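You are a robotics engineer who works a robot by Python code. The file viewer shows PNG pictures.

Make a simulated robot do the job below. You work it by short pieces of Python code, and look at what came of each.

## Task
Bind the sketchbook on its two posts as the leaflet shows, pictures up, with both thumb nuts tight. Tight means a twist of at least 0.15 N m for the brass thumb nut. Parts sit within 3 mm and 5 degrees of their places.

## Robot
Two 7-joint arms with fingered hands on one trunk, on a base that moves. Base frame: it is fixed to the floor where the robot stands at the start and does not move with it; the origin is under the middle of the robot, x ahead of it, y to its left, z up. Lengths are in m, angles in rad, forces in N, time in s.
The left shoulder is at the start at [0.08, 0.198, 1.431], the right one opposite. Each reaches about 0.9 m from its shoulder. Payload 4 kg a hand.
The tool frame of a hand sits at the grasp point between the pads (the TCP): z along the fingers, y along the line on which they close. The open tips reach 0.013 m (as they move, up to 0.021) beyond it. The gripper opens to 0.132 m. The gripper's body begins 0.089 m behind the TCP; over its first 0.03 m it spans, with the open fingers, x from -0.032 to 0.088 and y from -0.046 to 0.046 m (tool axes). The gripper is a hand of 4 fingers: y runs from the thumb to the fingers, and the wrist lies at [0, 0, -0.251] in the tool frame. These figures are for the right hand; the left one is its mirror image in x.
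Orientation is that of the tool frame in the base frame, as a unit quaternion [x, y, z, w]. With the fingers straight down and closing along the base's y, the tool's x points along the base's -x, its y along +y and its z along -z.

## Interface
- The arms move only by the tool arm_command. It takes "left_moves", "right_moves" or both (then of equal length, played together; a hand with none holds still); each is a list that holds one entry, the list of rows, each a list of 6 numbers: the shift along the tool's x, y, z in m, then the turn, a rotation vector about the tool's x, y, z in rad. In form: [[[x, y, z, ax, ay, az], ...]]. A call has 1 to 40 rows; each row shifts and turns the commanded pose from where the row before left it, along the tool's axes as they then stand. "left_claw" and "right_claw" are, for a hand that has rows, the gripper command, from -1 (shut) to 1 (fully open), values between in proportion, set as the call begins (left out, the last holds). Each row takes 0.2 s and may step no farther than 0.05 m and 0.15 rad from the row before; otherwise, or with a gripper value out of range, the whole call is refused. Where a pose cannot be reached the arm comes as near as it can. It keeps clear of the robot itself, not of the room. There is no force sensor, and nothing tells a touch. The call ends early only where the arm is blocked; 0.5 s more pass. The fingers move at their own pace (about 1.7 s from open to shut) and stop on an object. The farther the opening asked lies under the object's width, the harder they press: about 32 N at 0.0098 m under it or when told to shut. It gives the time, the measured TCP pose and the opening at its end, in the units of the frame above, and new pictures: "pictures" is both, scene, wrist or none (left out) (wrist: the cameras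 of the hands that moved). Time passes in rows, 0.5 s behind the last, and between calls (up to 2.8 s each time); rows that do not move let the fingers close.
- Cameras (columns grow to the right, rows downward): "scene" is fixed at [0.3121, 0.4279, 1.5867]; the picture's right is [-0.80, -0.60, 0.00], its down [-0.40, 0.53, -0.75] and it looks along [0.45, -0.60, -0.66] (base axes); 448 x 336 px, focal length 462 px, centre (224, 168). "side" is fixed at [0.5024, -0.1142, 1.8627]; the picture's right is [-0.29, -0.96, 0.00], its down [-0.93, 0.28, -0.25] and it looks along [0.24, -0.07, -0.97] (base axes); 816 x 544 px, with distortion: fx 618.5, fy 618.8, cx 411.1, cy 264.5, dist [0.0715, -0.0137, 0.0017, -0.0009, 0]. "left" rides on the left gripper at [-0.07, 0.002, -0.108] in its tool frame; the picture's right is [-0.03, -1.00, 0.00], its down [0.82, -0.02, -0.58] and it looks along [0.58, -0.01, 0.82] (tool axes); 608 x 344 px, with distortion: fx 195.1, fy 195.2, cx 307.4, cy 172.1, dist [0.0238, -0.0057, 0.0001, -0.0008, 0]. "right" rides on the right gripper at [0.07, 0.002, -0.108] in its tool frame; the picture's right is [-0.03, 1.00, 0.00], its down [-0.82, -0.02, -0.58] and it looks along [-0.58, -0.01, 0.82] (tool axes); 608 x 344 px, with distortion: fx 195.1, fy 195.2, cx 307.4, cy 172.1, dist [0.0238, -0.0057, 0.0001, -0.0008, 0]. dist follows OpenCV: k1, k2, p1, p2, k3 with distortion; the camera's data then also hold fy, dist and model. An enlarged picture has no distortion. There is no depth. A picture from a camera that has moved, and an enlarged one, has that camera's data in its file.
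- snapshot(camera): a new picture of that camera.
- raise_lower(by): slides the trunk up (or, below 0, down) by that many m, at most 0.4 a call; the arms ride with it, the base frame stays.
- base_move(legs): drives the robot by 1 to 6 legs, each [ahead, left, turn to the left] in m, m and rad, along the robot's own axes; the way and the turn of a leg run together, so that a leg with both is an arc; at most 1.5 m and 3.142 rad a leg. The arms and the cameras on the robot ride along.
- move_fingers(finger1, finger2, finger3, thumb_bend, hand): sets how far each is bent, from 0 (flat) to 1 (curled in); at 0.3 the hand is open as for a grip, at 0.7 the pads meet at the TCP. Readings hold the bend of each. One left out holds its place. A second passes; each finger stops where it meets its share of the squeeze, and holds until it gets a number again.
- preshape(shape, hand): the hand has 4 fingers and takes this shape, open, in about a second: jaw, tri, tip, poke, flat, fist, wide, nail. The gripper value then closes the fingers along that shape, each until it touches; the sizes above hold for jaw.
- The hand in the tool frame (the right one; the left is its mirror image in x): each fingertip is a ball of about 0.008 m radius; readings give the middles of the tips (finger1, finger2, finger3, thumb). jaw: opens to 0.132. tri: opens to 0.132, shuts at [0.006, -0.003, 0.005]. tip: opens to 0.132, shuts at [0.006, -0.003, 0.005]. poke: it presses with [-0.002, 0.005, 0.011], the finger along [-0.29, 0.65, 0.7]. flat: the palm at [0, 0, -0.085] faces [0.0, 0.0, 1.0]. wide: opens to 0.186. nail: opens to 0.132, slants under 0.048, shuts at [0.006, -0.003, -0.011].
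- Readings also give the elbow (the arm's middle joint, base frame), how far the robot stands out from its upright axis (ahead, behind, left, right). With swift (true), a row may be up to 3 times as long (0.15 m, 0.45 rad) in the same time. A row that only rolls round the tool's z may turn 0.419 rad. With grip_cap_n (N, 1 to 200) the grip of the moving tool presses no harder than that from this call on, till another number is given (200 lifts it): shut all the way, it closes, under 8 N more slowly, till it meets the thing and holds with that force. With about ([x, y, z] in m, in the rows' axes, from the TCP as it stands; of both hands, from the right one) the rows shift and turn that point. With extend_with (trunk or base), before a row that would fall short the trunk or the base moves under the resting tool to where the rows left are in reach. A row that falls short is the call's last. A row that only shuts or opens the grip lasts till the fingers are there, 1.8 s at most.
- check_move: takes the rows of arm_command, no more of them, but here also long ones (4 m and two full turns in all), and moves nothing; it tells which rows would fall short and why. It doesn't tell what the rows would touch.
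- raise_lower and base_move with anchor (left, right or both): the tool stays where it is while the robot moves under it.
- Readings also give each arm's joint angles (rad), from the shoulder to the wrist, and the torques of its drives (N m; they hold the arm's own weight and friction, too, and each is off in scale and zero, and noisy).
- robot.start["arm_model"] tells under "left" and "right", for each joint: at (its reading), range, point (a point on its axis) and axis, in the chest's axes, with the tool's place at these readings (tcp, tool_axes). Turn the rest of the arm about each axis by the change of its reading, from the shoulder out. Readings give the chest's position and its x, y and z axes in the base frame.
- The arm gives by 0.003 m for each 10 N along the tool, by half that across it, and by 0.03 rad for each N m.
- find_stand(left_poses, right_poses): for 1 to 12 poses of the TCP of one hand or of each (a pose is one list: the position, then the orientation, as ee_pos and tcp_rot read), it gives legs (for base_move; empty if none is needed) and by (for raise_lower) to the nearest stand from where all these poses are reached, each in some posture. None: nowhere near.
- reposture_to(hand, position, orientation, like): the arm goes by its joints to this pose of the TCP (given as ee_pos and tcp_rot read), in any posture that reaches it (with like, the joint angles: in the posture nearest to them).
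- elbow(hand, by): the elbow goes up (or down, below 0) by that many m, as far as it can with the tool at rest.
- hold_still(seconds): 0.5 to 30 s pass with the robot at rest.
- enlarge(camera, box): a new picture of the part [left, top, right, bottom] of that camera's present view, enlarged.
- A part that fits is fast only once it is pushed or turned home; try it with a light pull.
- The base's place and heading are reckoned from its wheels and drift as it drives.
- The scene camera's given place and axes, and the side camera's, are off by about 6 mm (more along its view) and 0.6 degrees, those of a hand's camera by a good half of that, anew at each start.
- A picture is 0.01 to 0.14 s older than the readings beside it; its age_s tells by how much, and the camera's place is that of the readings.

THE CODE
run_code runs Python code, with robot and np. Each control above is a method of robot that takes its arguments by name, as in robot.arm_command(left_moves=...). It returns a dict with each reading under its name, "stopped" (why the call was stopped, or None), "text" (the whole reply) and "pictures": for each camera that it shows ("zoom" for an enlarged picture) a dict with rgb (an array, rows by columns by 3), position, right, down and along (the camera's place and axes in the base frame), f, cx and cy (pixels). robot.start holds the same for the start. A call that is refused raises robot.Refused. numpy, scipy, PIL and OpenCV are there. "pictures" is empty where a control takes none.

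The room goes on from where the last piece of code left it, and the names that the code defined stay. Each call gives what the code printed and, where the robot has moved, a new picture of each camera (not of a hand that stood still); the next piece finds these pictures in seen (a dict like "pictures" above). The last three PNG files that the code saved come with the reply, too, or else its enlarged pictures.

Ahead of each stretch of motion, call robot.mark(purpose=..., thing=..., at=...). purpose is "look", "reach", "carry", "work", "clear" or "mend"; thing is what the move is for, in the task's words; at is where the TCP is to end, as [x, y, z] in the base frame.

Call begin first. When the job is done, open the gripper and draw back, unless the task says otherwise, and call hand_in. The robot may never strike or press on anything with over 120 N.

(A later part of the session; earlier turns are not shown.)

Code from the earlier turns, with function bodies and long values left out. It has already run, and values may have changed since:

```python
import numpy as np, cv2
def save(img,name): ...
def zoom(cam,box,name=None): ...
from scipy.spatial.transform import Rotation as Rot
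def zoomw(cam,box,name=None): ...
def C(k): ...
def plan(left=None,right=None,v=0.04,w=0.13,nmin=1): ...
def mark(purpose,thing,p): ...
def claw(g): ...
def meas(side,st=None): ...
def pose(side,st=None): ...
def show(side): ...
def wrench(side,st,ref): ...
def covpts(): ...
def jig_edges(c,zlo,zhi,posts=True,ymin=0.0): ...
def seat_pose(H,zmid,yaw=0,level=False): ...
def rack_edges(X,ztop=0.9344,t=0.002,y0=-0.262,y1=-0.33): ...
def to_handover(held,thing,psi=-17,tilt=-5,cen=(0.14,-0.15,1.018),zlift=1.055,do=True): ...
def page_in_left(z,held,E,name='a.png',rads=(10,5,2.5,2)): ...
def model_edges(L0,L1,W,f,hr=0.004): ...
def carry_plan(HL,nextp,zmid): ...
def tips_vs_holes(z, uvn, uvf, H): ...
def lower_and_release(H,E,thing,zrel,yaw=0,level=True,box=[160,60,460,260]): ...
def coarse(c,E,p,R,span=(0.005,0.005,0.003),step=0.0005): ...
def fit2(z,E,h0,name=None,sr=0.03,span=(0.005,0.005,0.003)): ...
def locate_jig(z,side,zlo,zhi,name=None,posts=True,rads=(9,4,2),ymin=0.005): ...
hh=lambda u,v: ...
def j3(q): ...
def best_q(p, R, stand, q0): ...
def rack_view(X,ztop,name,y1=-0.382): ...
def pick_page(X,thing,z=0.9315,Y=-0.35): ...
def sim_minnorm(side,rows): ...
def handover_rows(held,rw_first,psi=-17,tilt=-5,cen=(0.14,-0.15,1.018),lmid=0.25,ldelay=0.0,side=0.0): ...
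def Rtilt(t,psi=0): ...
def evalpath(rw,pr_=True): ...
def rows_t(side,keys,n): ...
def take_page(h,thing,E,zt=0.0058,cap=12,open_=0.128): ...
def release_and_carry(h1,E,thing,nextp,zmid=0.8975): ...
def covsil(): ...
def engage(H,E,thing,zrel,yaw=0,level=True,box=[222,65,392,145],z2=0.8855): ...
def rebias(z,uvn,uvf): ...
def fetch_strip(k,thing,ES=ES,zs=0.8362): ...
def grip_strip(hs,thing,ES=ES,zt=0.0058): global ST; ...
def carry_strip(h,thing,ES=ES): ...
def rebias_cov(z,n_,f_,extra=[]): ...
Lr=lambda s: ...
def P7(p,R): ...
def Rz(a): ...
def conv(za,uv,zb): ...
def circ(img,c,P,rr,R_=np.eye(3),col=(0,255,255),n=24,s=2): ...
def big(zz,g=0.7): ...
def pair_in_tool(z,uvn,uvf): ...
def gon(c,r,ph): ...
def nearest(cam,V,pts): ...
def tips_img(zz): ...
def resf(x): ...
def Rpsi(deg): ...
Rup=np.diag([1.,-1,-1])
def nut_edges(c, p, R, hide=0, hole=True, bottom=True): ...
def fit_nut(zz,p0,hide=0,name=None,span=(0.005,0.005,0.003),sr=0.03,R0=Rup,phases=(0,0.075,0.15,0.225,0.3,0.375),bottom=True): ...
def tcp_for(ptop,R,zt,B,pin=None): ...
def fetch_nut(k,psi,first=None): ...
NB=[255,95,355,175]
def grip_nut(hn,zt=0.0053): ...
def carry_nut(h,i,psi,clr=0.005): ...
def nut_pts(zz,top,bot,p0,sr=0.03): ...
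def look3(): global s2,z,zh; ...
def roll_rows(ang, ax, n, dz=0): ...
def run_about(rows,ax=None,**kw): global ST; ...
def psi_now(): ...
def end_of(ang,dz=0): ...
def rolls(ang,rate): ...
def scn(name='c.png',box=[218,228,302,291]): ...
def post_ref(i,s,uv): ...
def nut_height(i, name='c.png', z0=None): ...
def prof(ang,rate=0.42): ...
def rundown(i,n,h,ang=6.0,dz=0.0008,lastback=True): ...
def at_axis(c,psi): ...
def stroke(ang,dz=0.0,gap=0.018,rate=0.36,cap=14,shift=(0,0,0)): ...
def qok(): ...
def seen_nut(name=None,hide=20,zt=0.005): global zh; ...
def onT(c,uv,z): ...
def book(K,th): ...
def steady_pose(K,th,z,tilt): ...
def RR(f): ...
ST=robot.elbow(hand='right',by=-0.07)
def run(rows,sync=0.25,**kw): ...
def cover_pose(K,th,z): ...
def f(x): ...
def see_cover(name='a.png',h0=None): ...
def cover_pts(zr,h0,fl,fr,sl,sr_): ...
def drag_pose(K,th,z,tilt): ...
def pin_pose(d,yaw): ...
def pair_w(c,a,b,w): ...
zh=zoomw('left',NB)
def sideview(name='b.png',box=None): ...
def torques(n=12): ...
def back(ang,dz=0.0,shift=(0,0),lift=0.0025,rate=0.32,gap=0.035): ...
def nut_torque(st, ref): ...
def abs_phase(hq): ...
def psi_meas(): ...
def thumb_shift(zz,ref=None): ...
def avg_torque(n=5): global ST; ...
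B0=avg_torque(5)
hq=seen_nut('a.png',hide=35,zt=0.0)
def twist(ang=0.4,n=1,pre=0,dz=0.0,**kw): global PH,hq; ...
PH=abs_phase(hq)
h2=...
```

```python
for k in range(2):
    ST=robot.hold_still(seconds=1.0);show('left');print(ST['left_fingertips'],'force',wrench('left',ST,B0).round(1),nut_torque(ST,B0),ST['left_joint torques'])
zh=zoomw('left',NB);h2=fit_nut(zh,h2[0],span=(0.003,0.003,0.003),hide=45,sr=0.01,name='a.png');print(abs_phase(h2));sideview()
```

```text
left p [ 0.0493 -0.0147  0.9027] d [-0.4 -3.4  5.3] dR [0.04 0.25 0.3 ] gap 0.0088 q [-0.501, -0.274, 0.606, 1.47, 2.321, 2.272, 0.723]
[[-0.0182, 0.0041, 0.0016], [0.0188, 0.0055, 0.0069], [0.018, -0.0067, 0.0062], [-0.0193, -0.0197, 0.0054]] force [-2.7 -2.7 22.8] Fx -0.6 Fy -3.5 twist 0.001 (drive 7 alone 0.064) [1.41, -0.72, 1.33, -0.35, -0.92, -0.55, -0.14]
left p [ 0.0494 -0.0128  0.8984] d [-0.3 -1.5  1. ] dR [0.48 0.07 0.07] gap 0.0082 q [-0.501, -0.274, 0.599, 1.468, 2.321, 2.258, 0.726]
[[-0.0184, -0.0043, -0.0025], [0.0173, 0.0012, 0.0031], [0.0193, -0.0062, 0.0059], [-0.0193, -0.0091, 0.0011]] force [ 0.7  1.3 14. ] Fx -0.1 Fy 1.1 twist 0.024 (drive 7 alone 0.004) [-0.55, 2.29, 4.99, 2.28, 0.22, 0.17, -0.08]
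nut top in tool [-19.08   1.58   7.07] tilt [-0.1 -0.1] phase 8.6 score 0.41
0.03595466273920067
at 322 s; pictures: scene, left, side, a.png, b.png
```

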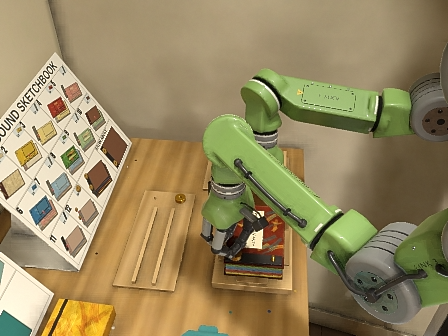

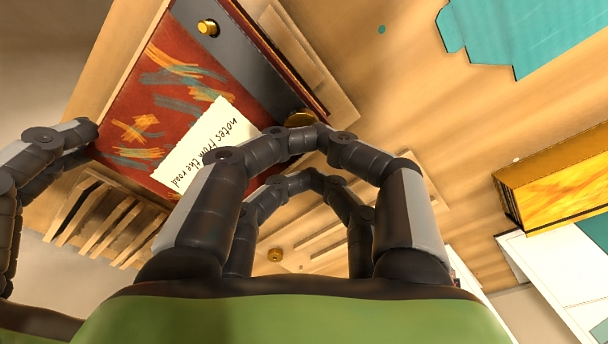

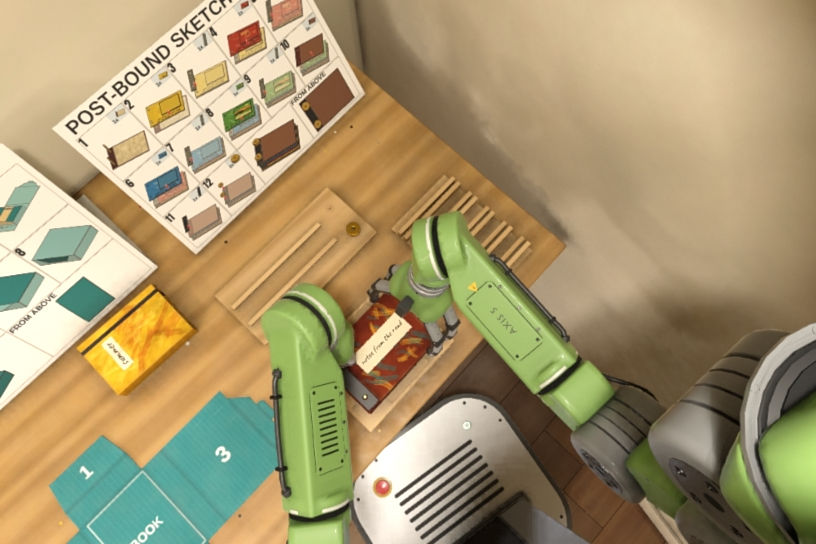

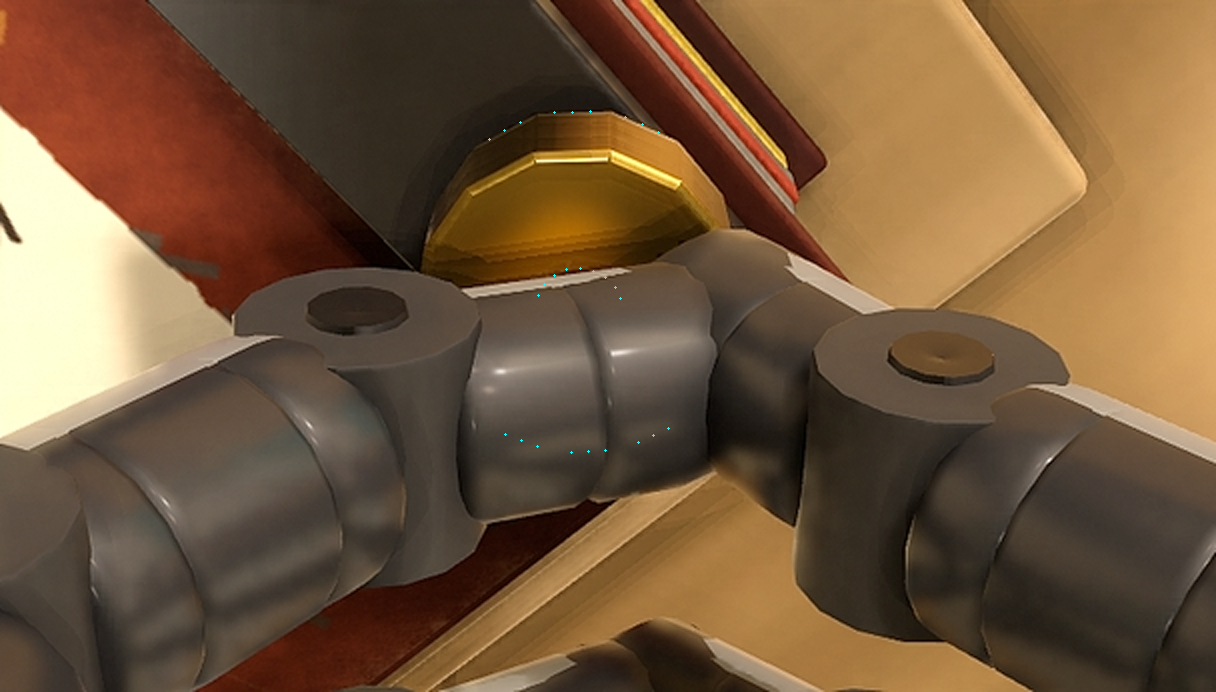

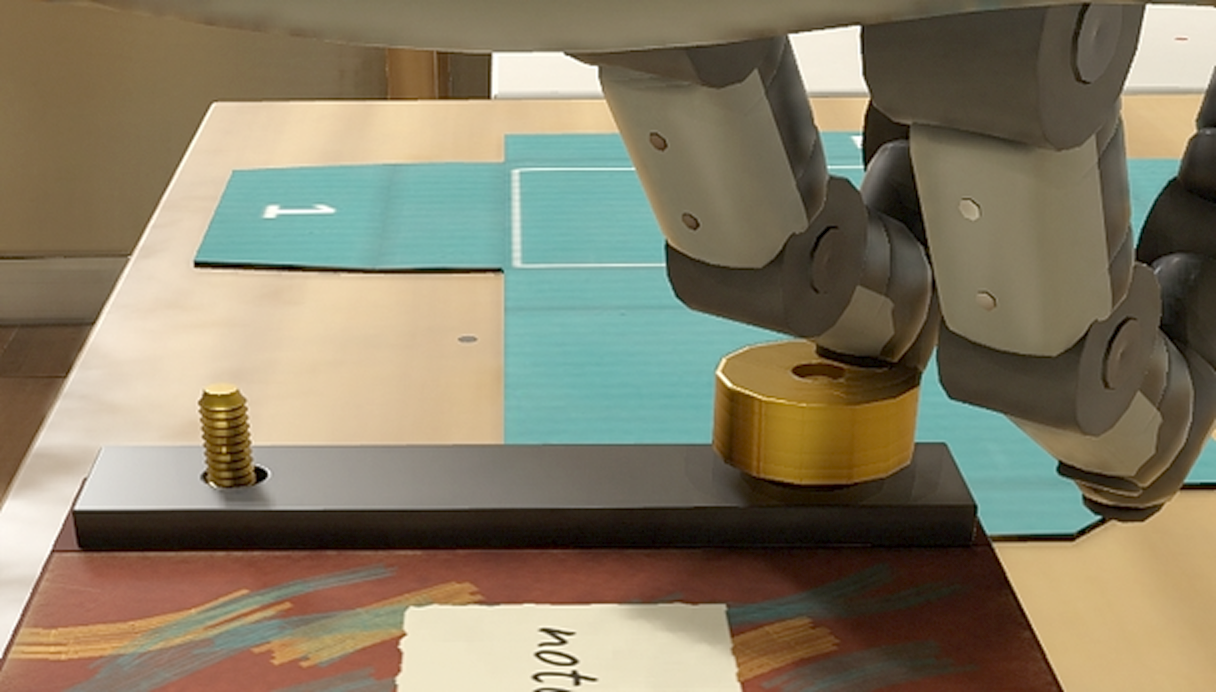

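```python
ang=-np.radians(psi_now()*-1+192);print(np.degrees(ang))
mark('mend','brass thumb nut',end_of(ang,-0.0035))
A=prof(ang,0.3)
run_about([[0,0,-0.006,0,0,0],[0.]*6,[0.]*6,[0.]*6]+[[0,0,0,0,0,float(a)] for a in A]+[[0,0,0.0025,0,0,0]],swift=True,left_claw=claw(0.034),grip_cap_n=16)
print(ST['left_fingertips'],'force',wrench('left',ST,B0).round(1),nut_torque(ST,B0),psi_now())
hq=seen_nut('a.png',zt=0.003);PH=abs_phase(hq);print(PH,thumb_shift(zh));sideview();s=scn()
```

```text
-54.890146440044646
left p [0.0521 0.0037 0.8946] d [-1.7 -1.  -6.3] dR [0.13 0.09 0.52] gap 0.0329 q [-0.457, -0.246, 0.48, 1.576, 2.309, 2.283, 1.632]
  t 324.2 torques [0.3, 7.27, 10.59, 6.66, -0.04, 0.05, -0.11] tips [-0.0184, 0.0256, 0.0046] [-0.0176, -0.0246, 0.0061]
[[-0.0184, 0.0256, 0.0046], [0.0181, 0.025, 0.0056], [0.0176, -0.0254, 0.0051], [-0.0176, -0.0246, 0.0061]] force [-0.2 -0.3 -0.7] Fx -0.3 Fy -0.4 twist 0.027 (drive 7 alone 0.034) 191.99999999999997
nut top in tool [-18.19   0.55   2.52] tilt [-0.1  0.2] phase 4.3 score 0.82
17.519405877470483 [(51, -63, 0.33), (15, -51, 0.26)]
at 325 s; pictures: scene, left, side, a.png, b.png, c.png
```

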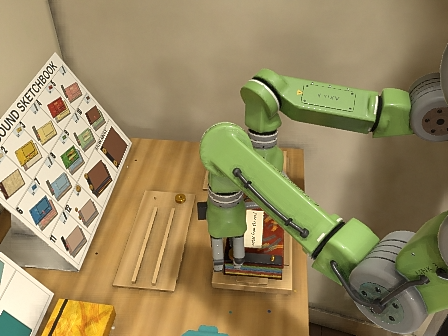

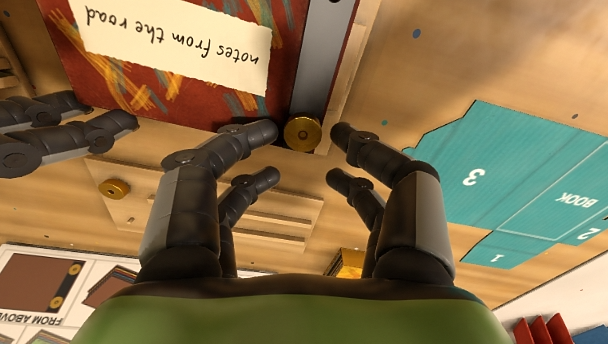

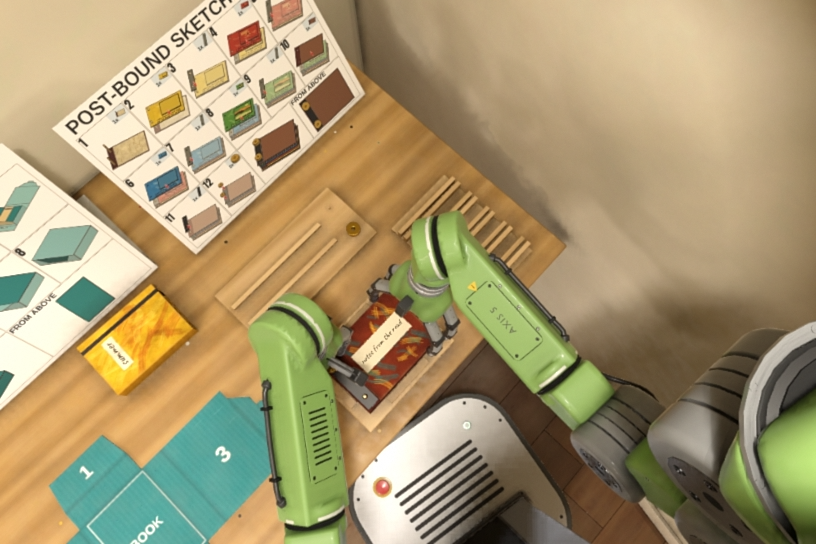

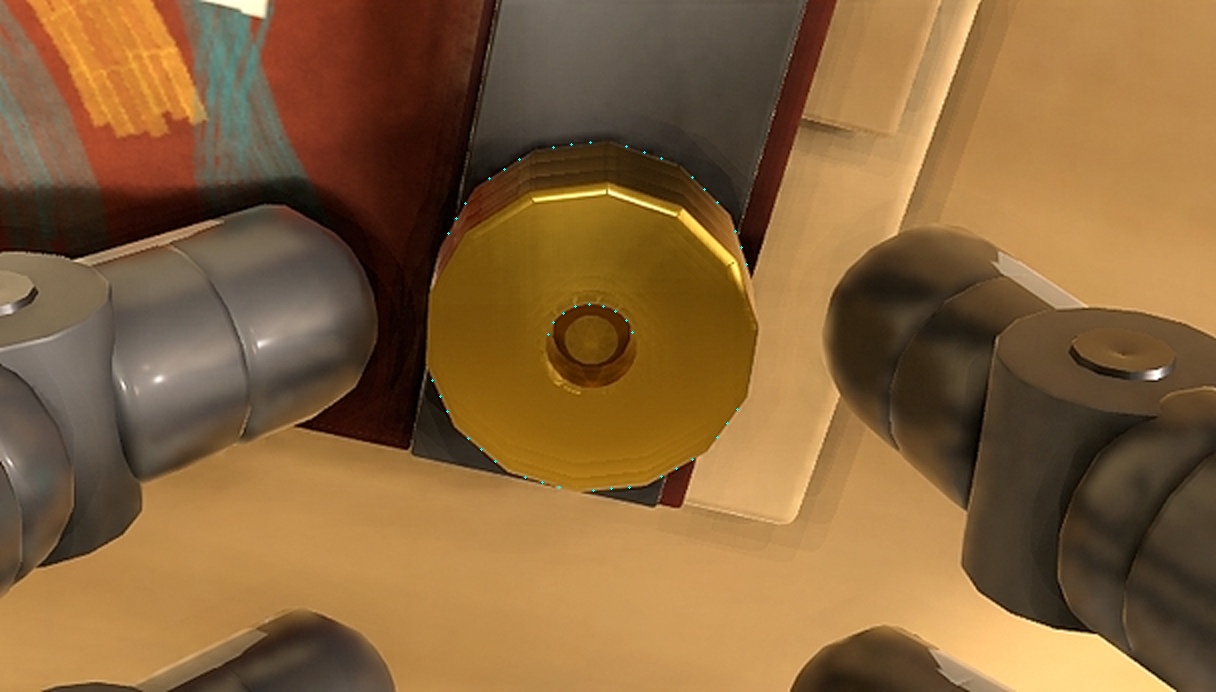

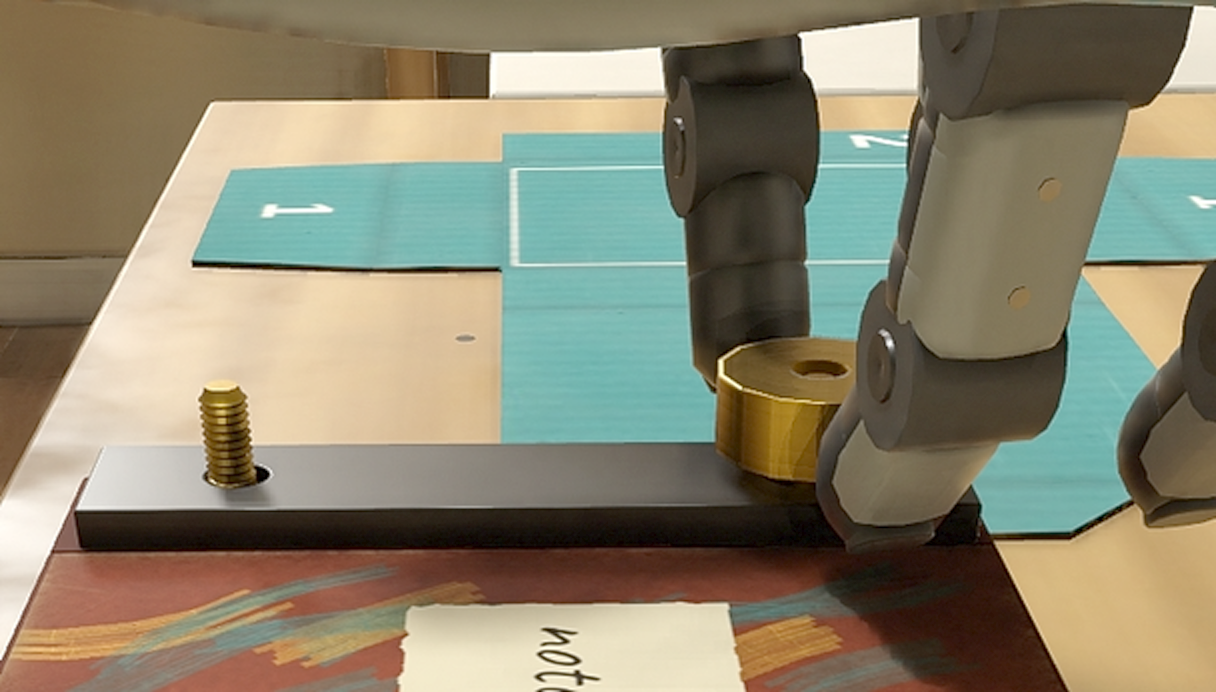

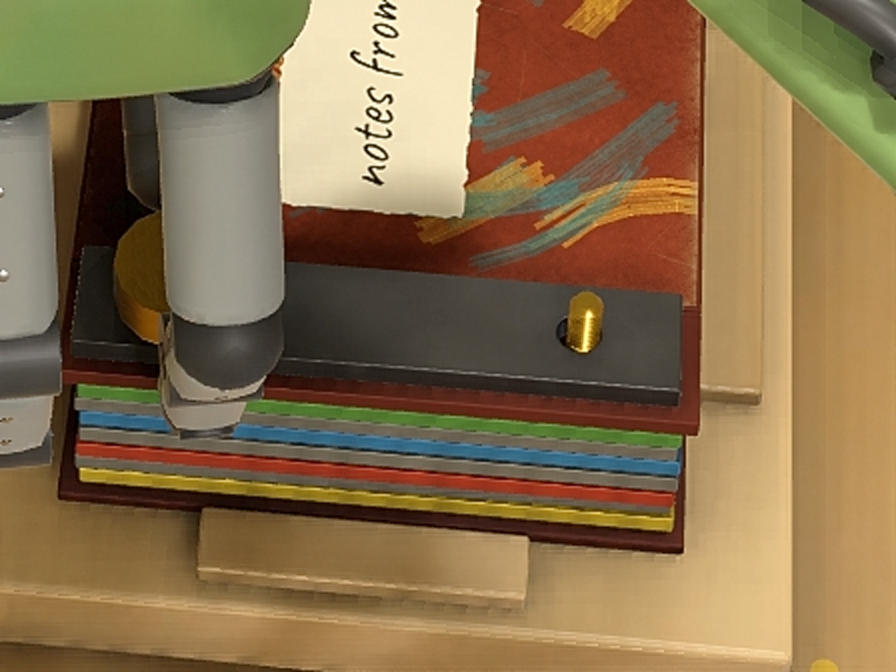

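```python
B1=ST
mark('work','brass thumb nut',pose('left')[0])
run_about([[0.]*6],left_claw=-1,grip_cap_n=16)
def rd(tag=''):
    f=np.array(ST['left_fingertips'])*1000
    print(tag,'t %.1f'%ST['clock'],'z %.4f'%meas('left')[0][2],'f1',f[0],'th',f[3],'idle y',f[1][1],f[2][1],'F',wrench('left',ST,B1).round(1),'J7',ST['left_joint torques'][6])
rd()
for k in range(3): ST=robot.hold_still(seconds=0.5);rd()
hq=seen_nut('a.png',hide=35,zt=0.003);print(abs_phase(hq),thumb_shift(zh));sideview()
```

```text
left p [0.0522 0.0037 0.8946] d [-1.6 -1.1 -6.3] dR [0.24 0.08 0.41] gap 0.0146 q [-0.457, -0.246, 0.482, 1.576, 2.309, 2.283, 1.628]
  t 325.9 torques [-0.55, 7.39, 10.05, 6.73, -0.06, -0.08, -0.1] tips [-0.0182, 0.0188, 0.0045] [-0.0178, -0.0183, 0.0047]
 t 325.9 z 0.8946 f1 [-18.2  18.8   4.5] th [-17.8 -18.3   4.7] idle y 9.1 -12.0 F [-0.2  2.   1.9] J7 -0.1
 t 326.5 z 0.8944 f1 [-17.7  15.3   4.4] th [-18.  -13.6   4.3] idle y 3.6 -5.0 F [-0.7  1.9  2.1] J7 -0.06
 t 327.1 z 0.8943 f1 [-17.7  15.3   4.4] th [-19.  -13.1   4.4] idle y 2.2 -5.2 F [ 1.4 -1.3 -3.1] J7 -0.05
 t 327.7 z 0.8944 f1 [-17.7  15.3   4.4] th [-19.  -13.1   4.4] idle y 2.2 -5.2 F [-0.4  0.3 -0.3] J7 -0.02
nut top in tool [-18.29   0.75   1.94] tilt [-0.1  0.2] phase 3.6 score 0.77
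16.86405377028896 [(-42, -1, 0.9), (21, 2, 0.91)]
at 328 s; pictures: scene, left, side, a.png, b.png
```

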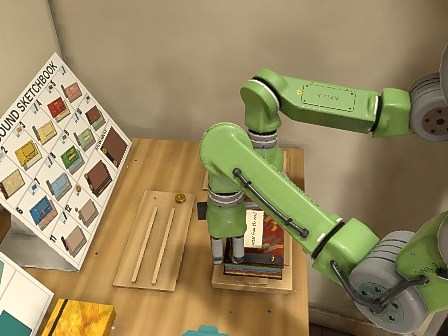

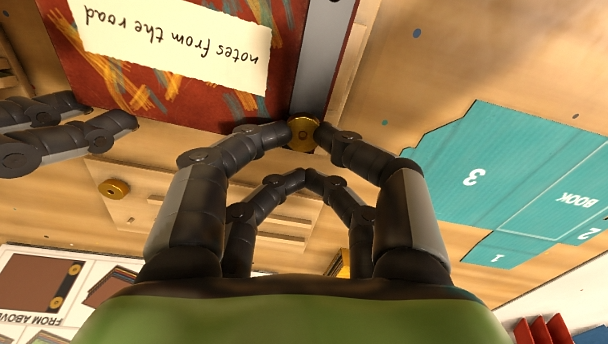

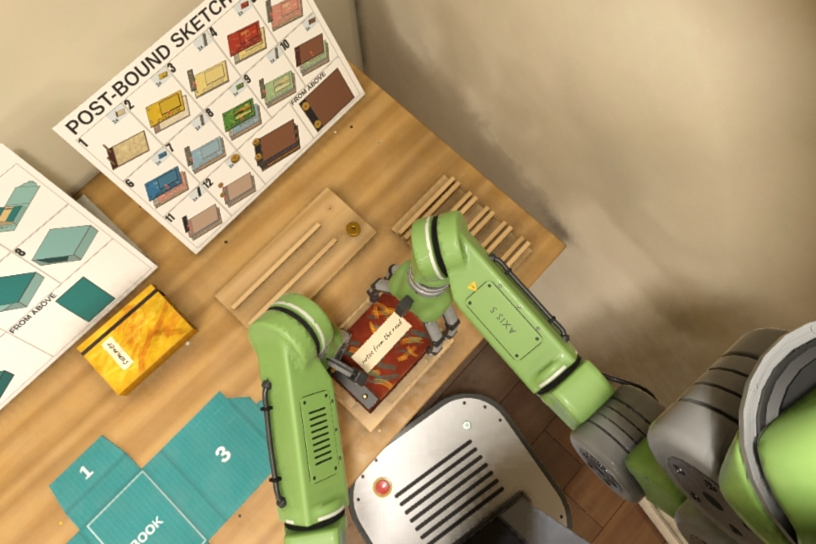

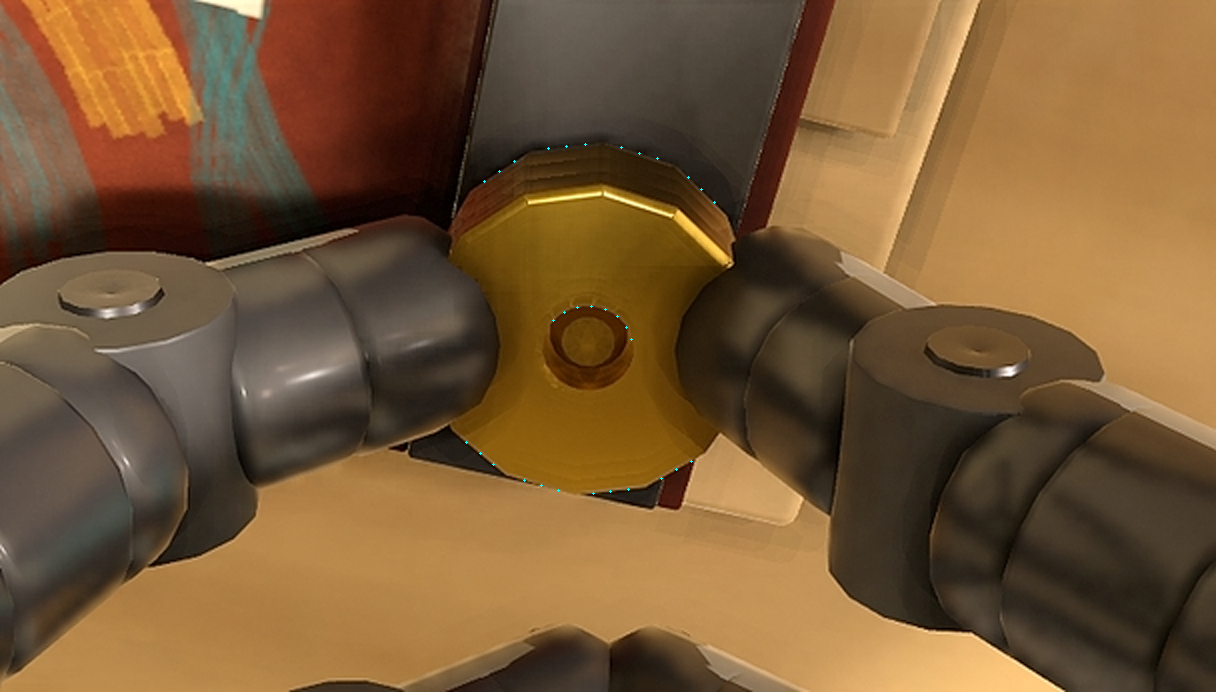

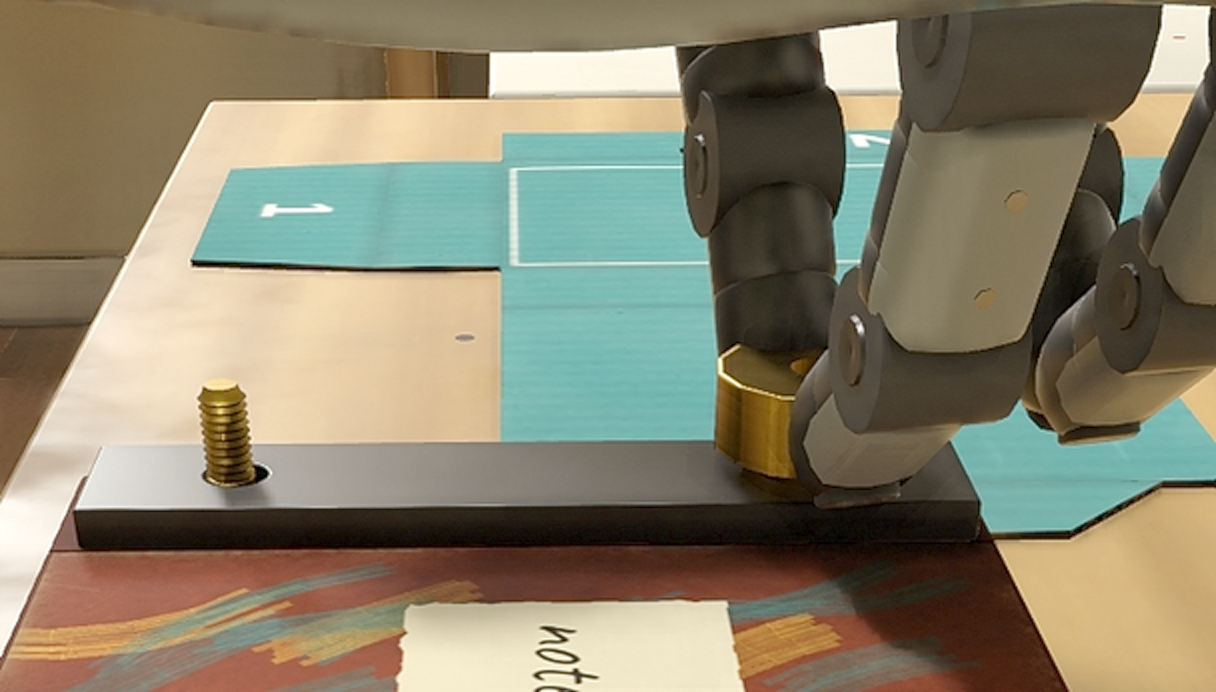

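```python
PH=abs_phase(hq)
twist(0.4,dz=0.001);rd()
for k in range(2): ST=robot.hold_still(seconds=0.5);rd()
print(thumb_shift(zh));sideview()
```

```text
left p [ 0.051  -0.0031  0.8926] d [-3.  -0.7 -7.3] dR [ 0.3   0.13 -0.16] gap 0.0097 q [-0.475, -0.25, 0.515, 1.531, 2.321, 2.265, 1.25]
  t 328.5 torques [0.86, 8.12, 11.45, 6.68, -0.56, -0.47, -0.14] tips [-0.0178, 0.013, 0.0034] [-0.0189, -0.012, 0.0042]
[[-0.0178, 0.013, 0.0034], [0.0177, 0.0022, 0.0034], [0.0174, -0.0052, 0.004], [-0.0189, -0.012, 0.0042]] force [-2.9 -0.4 -0.3] Fx 1.5 Fy -1.6 twist 0.036 (drive 7 alone 0.064) psi 169
nut top in tool [-13.85   0.3    1.04] tilt [-0.4 -0.3] phase 7.4 score 0.81
nut advanced 1.7 of 22.9
 t 328.5 z 0.8926 f1 [-17.8  13.    3.4] th [-18.9 -12.    4.2] idle y 2.2 -5.2 F [-2.7 -0.1  0.4] J7 -0.14
 t 329.0 z 0.8974 f1 [-17.9   6.3   0. ] th [-18.7  -8.2   2.4] idle y -4.5 -15.4 F [-8.9  5.6 10.8] J7 0.01
 t 329.7 z 0.8972 f1 [-18.4   7.    4.2] th [-17.9 -10.6   6.6] idle y 2.3 -12.9 F [-10.4   4.6  11.6] J7 -0.01
[(-53, -1, 0.81), (41, 4, 0.88)]
at 330 s; pictures: scene, left, side, a.png, b.png
```

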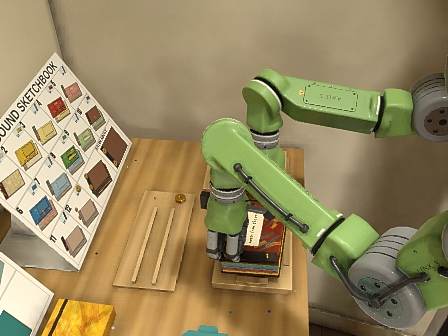

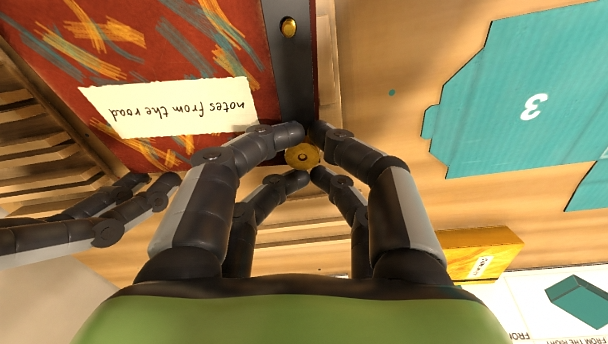

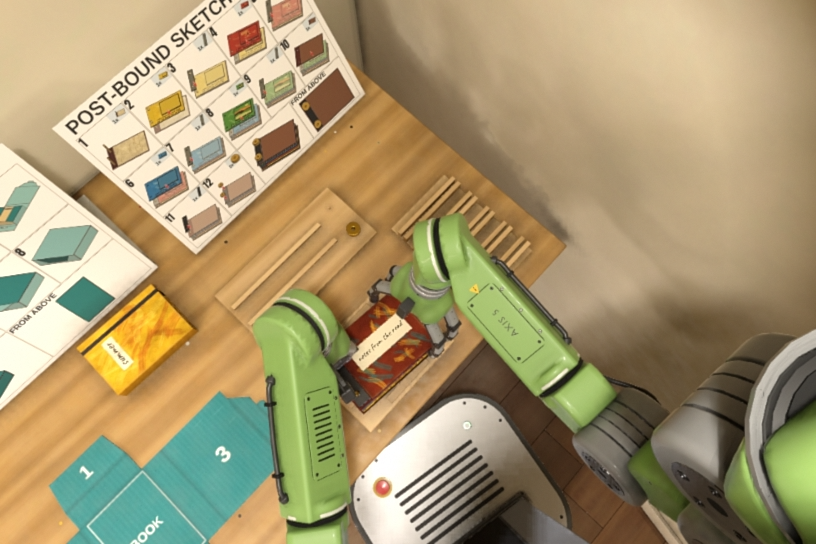

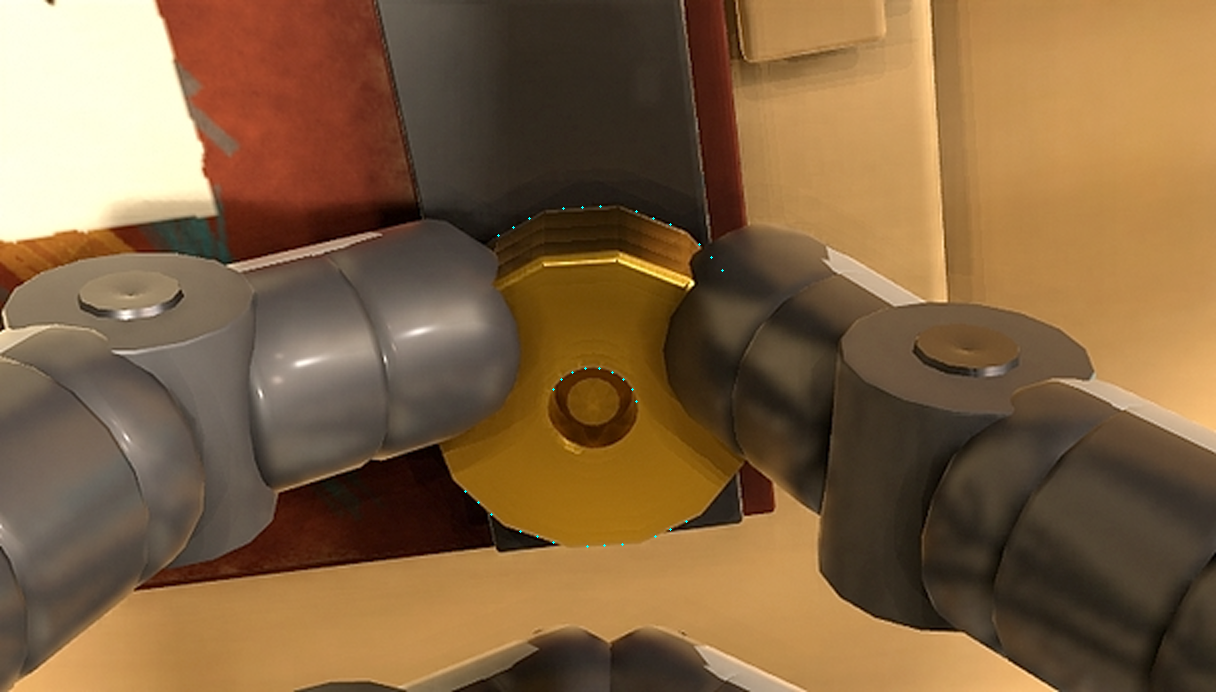

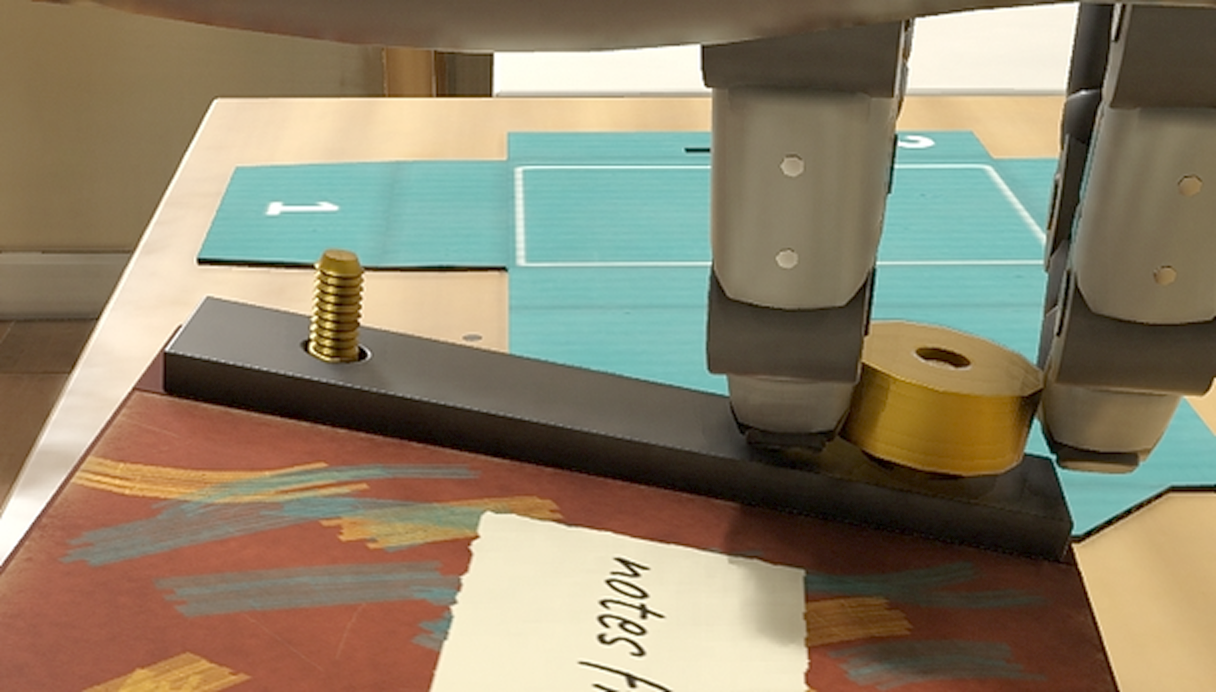

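```python
s=scn('a.png',[195,200,315,290]);zz=zoom('side',[320,280,470,430]);save(big(zz,0.7),'b.png');zr=zoomw('right',[120,0,490,240]);save(np.ascontiguousarray(big(zr,0.65)[::-1,::-1]),'c.png')
show('left');show('right');print(ST['right_fingertips'],ST['left_fingertips'])
```

```text
left p [ 0.049  -0.0019  0.8972] d [-5.1  0.5 -2.7] dR [ 0.36  0.97 -0.38] gap 0.0 q [-0.471, -0.251, 0.531, 1.527, 2.307, 2.297, 1.225]
right p [-0.0034 -0.1393  0.8784] d [-0.8  0.9  0.4] dR [-0.09 -0.26 -0.31] gap 0.1078 q [-0.117, -0.572, 0.846, 1.37, 2.697, 2.047, -0.77]
[[0.0179, 0.0614, 0.0049], [-0.0185, 0.0639, 0.0038], [-0.0178, -0.0643, 0.0055], [0.0182, -0.0611, 0.0059]] [[-0.0184, 0.007, 0.0042], [0.0181, 0.0023, 0.0055], [0.0181, -0.0129, 0.0077], [-0.0179, -0.0106, 0.0066]]
at 330 s; pictures: a.png, b.png, c.png
```

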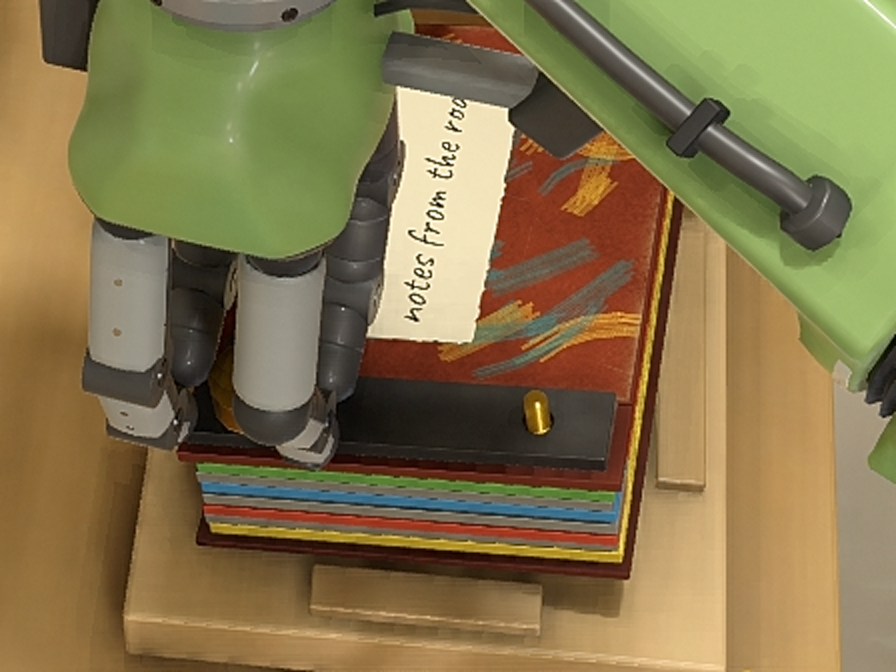

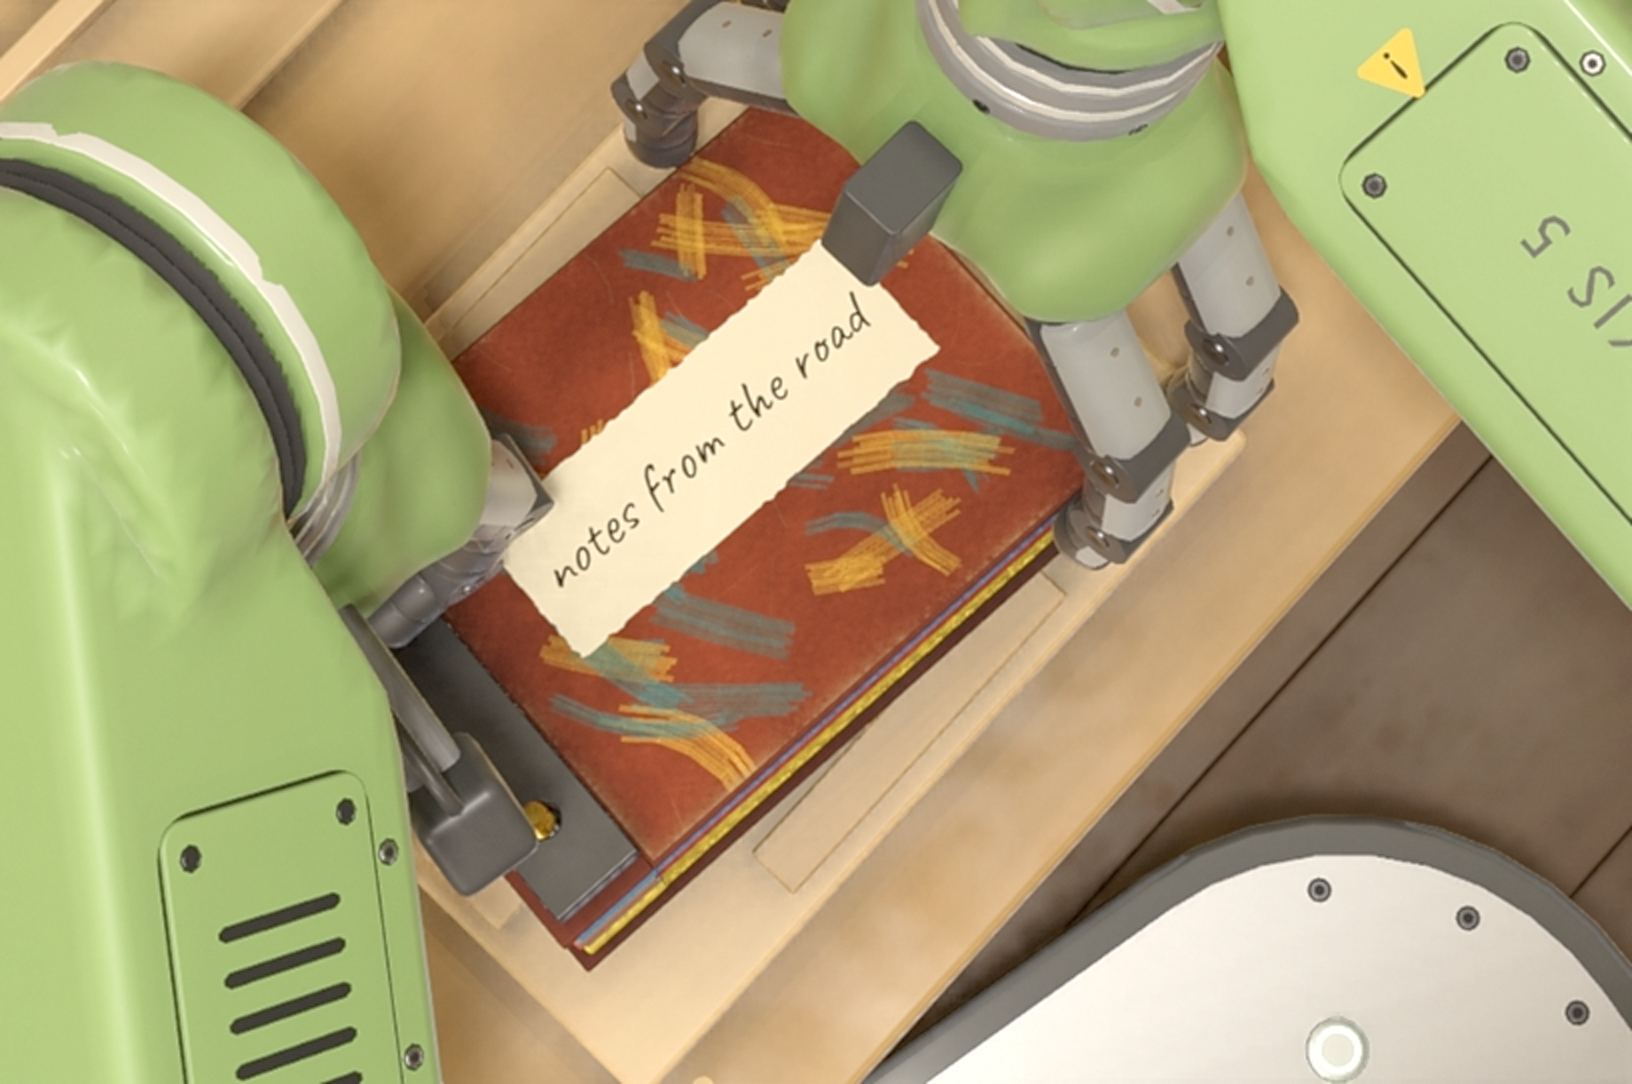

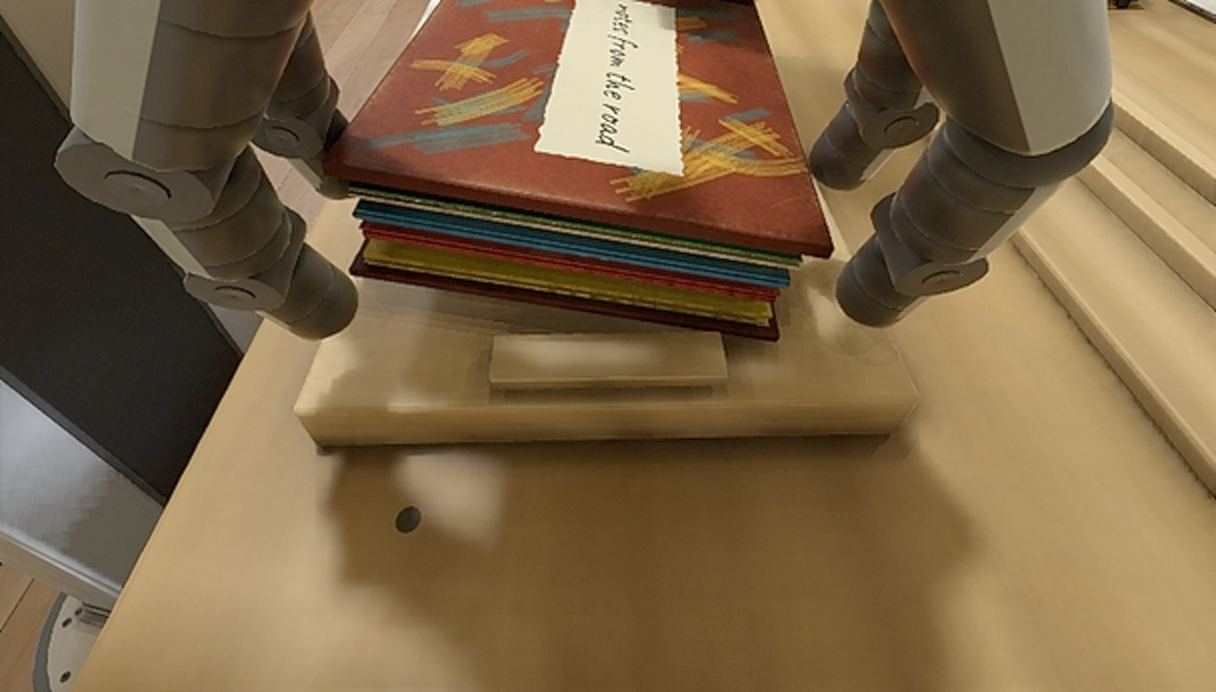

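```python
zc=zoomw('left',[245,105,365,195]);print(NB)
R0=Rot.from_rotvec([0,np.radians(-10),0]).as_matrix()@Rup
best=None
for sg in(1,-1):
    R0=Rot.from_rotvec([0,np.radians(10*sg),0]).as_matrix()@Rup
    h3=fit_nut(zc,[0.0,0,0.003],span=(0.005,0.003,0.005),hide=0,sr=0.05,R0=R0,name='a.png' if sg==1 else 'b.png')
```

```text
[255, 95, 355, 175]
nut top in tool [1.94 1.15 7.59] tilt [-6.3 10.6] phase 23.6 score 0.24
nut top in tool [-1.48  0.81  2.68] tilt [-0.8 -8.2] phase 10.2 score 0.46
at 330 s; pictures: a.png, b.png
```

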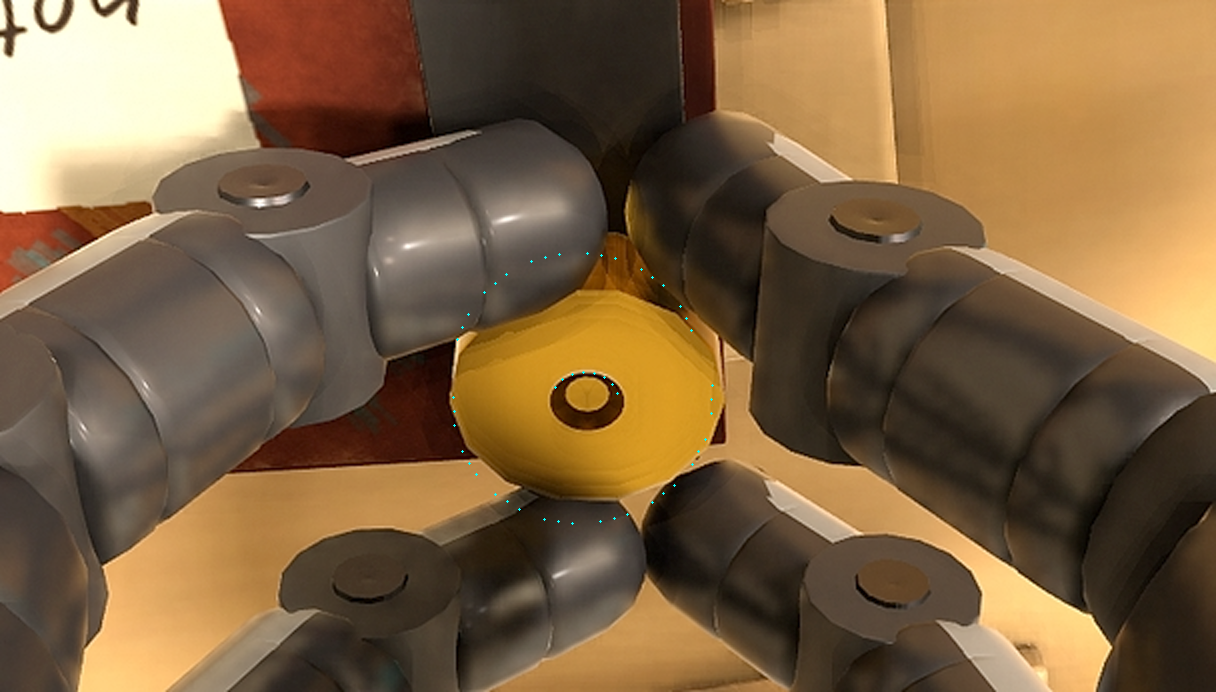

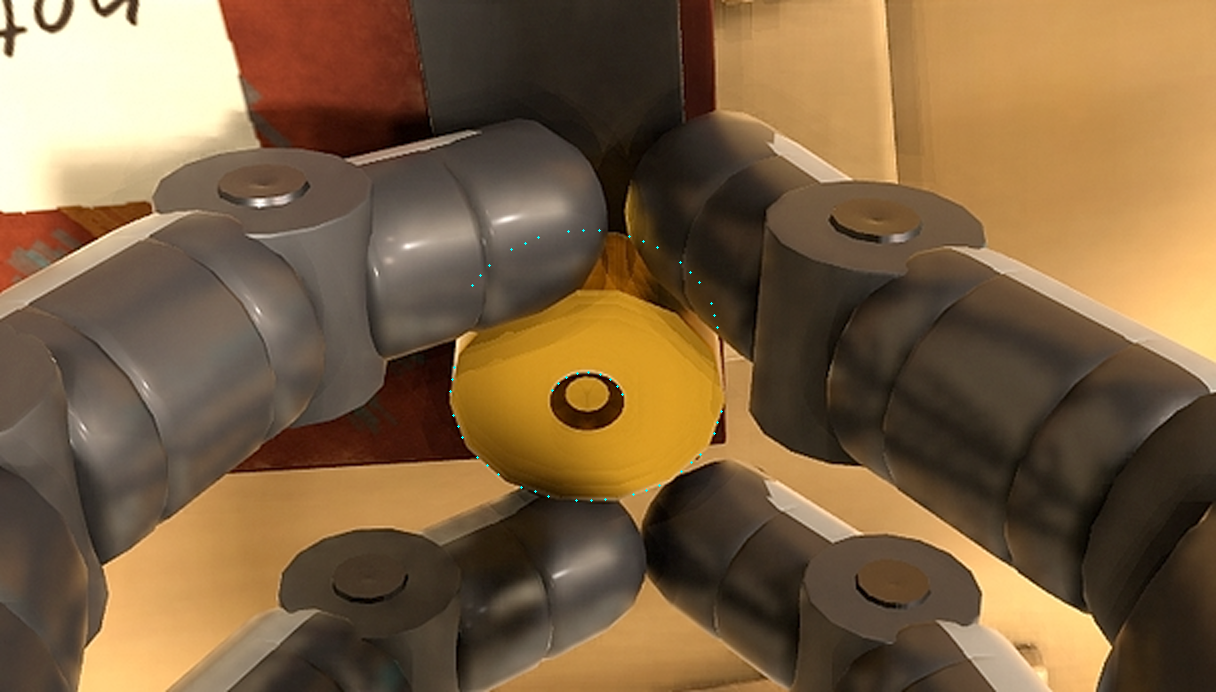

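```python
pl,Rl=pose('left');pr,Rr=pose('right')
tl=np.array([0.0381,0.0004,0.9020]);tr=pr+[0,0,0.010]
rows=plan(left=[(tl,Rl)],right=[(tr,Rr)],v=0.003)
for s_ in rows: rows[s_]=[[0.]*6]*2+rows[s_]
print(len(rows['left']))
mark('mend','sketchbook',tl)
run(rows,sync=0,left_claw=claw(0.004),right_claw=claw(0.13))
print(ST['left_fingertips'],'force',wrench('left',ST,B1).round(1))
s=scn('a.png',[195,200,315,290]);zc=zoomw('left',[245,105,365,195]);h3=fit_nut(zc,[0.0,0,0.003],span=(0.004,0.003,0.004),hide=0,sr=0.01,name='b.png')
zr=zoomw('right',[120,0,490,240]);save(np.ascontiguousarray(big(zr,0.65)[::-1,::-1]),'c.png')
```

```text
10
left p [ 0.0381 -0.0013  0.8981] d [ 0.  -1.7 -3.9] dR [ 0.25  0.03 -0.04] gap 0.0038 q [-0.496, -0.297, 0.532, 1.576, 2.306, 2.286, 1.257]
right p [ 0.0002 -0.1407  0.8868] d [ 2.9 -0.5 -1.2] dR [-0.06  0.15 -0.26] gap 0.1308 q [-0.117, -0.581, 0.873, 1.379, 2.674, 2.087, -0.787]
[[-0.0181, 0.0099, 0.0056], [0.0176, 0.0103, 0.0057], [0.0182, -0.0094, 0.0047], [-0.0177, -0.0093, 0.0059]] force [1.6 1.1 5.3]
nut top in tool [-0.65  1.58  2.64] tilt [ 0.5 -1.7] phase 24.4 score 0.55
at 333 s; pictures: scene, right, left, side, a.png, b.png, c.png
```

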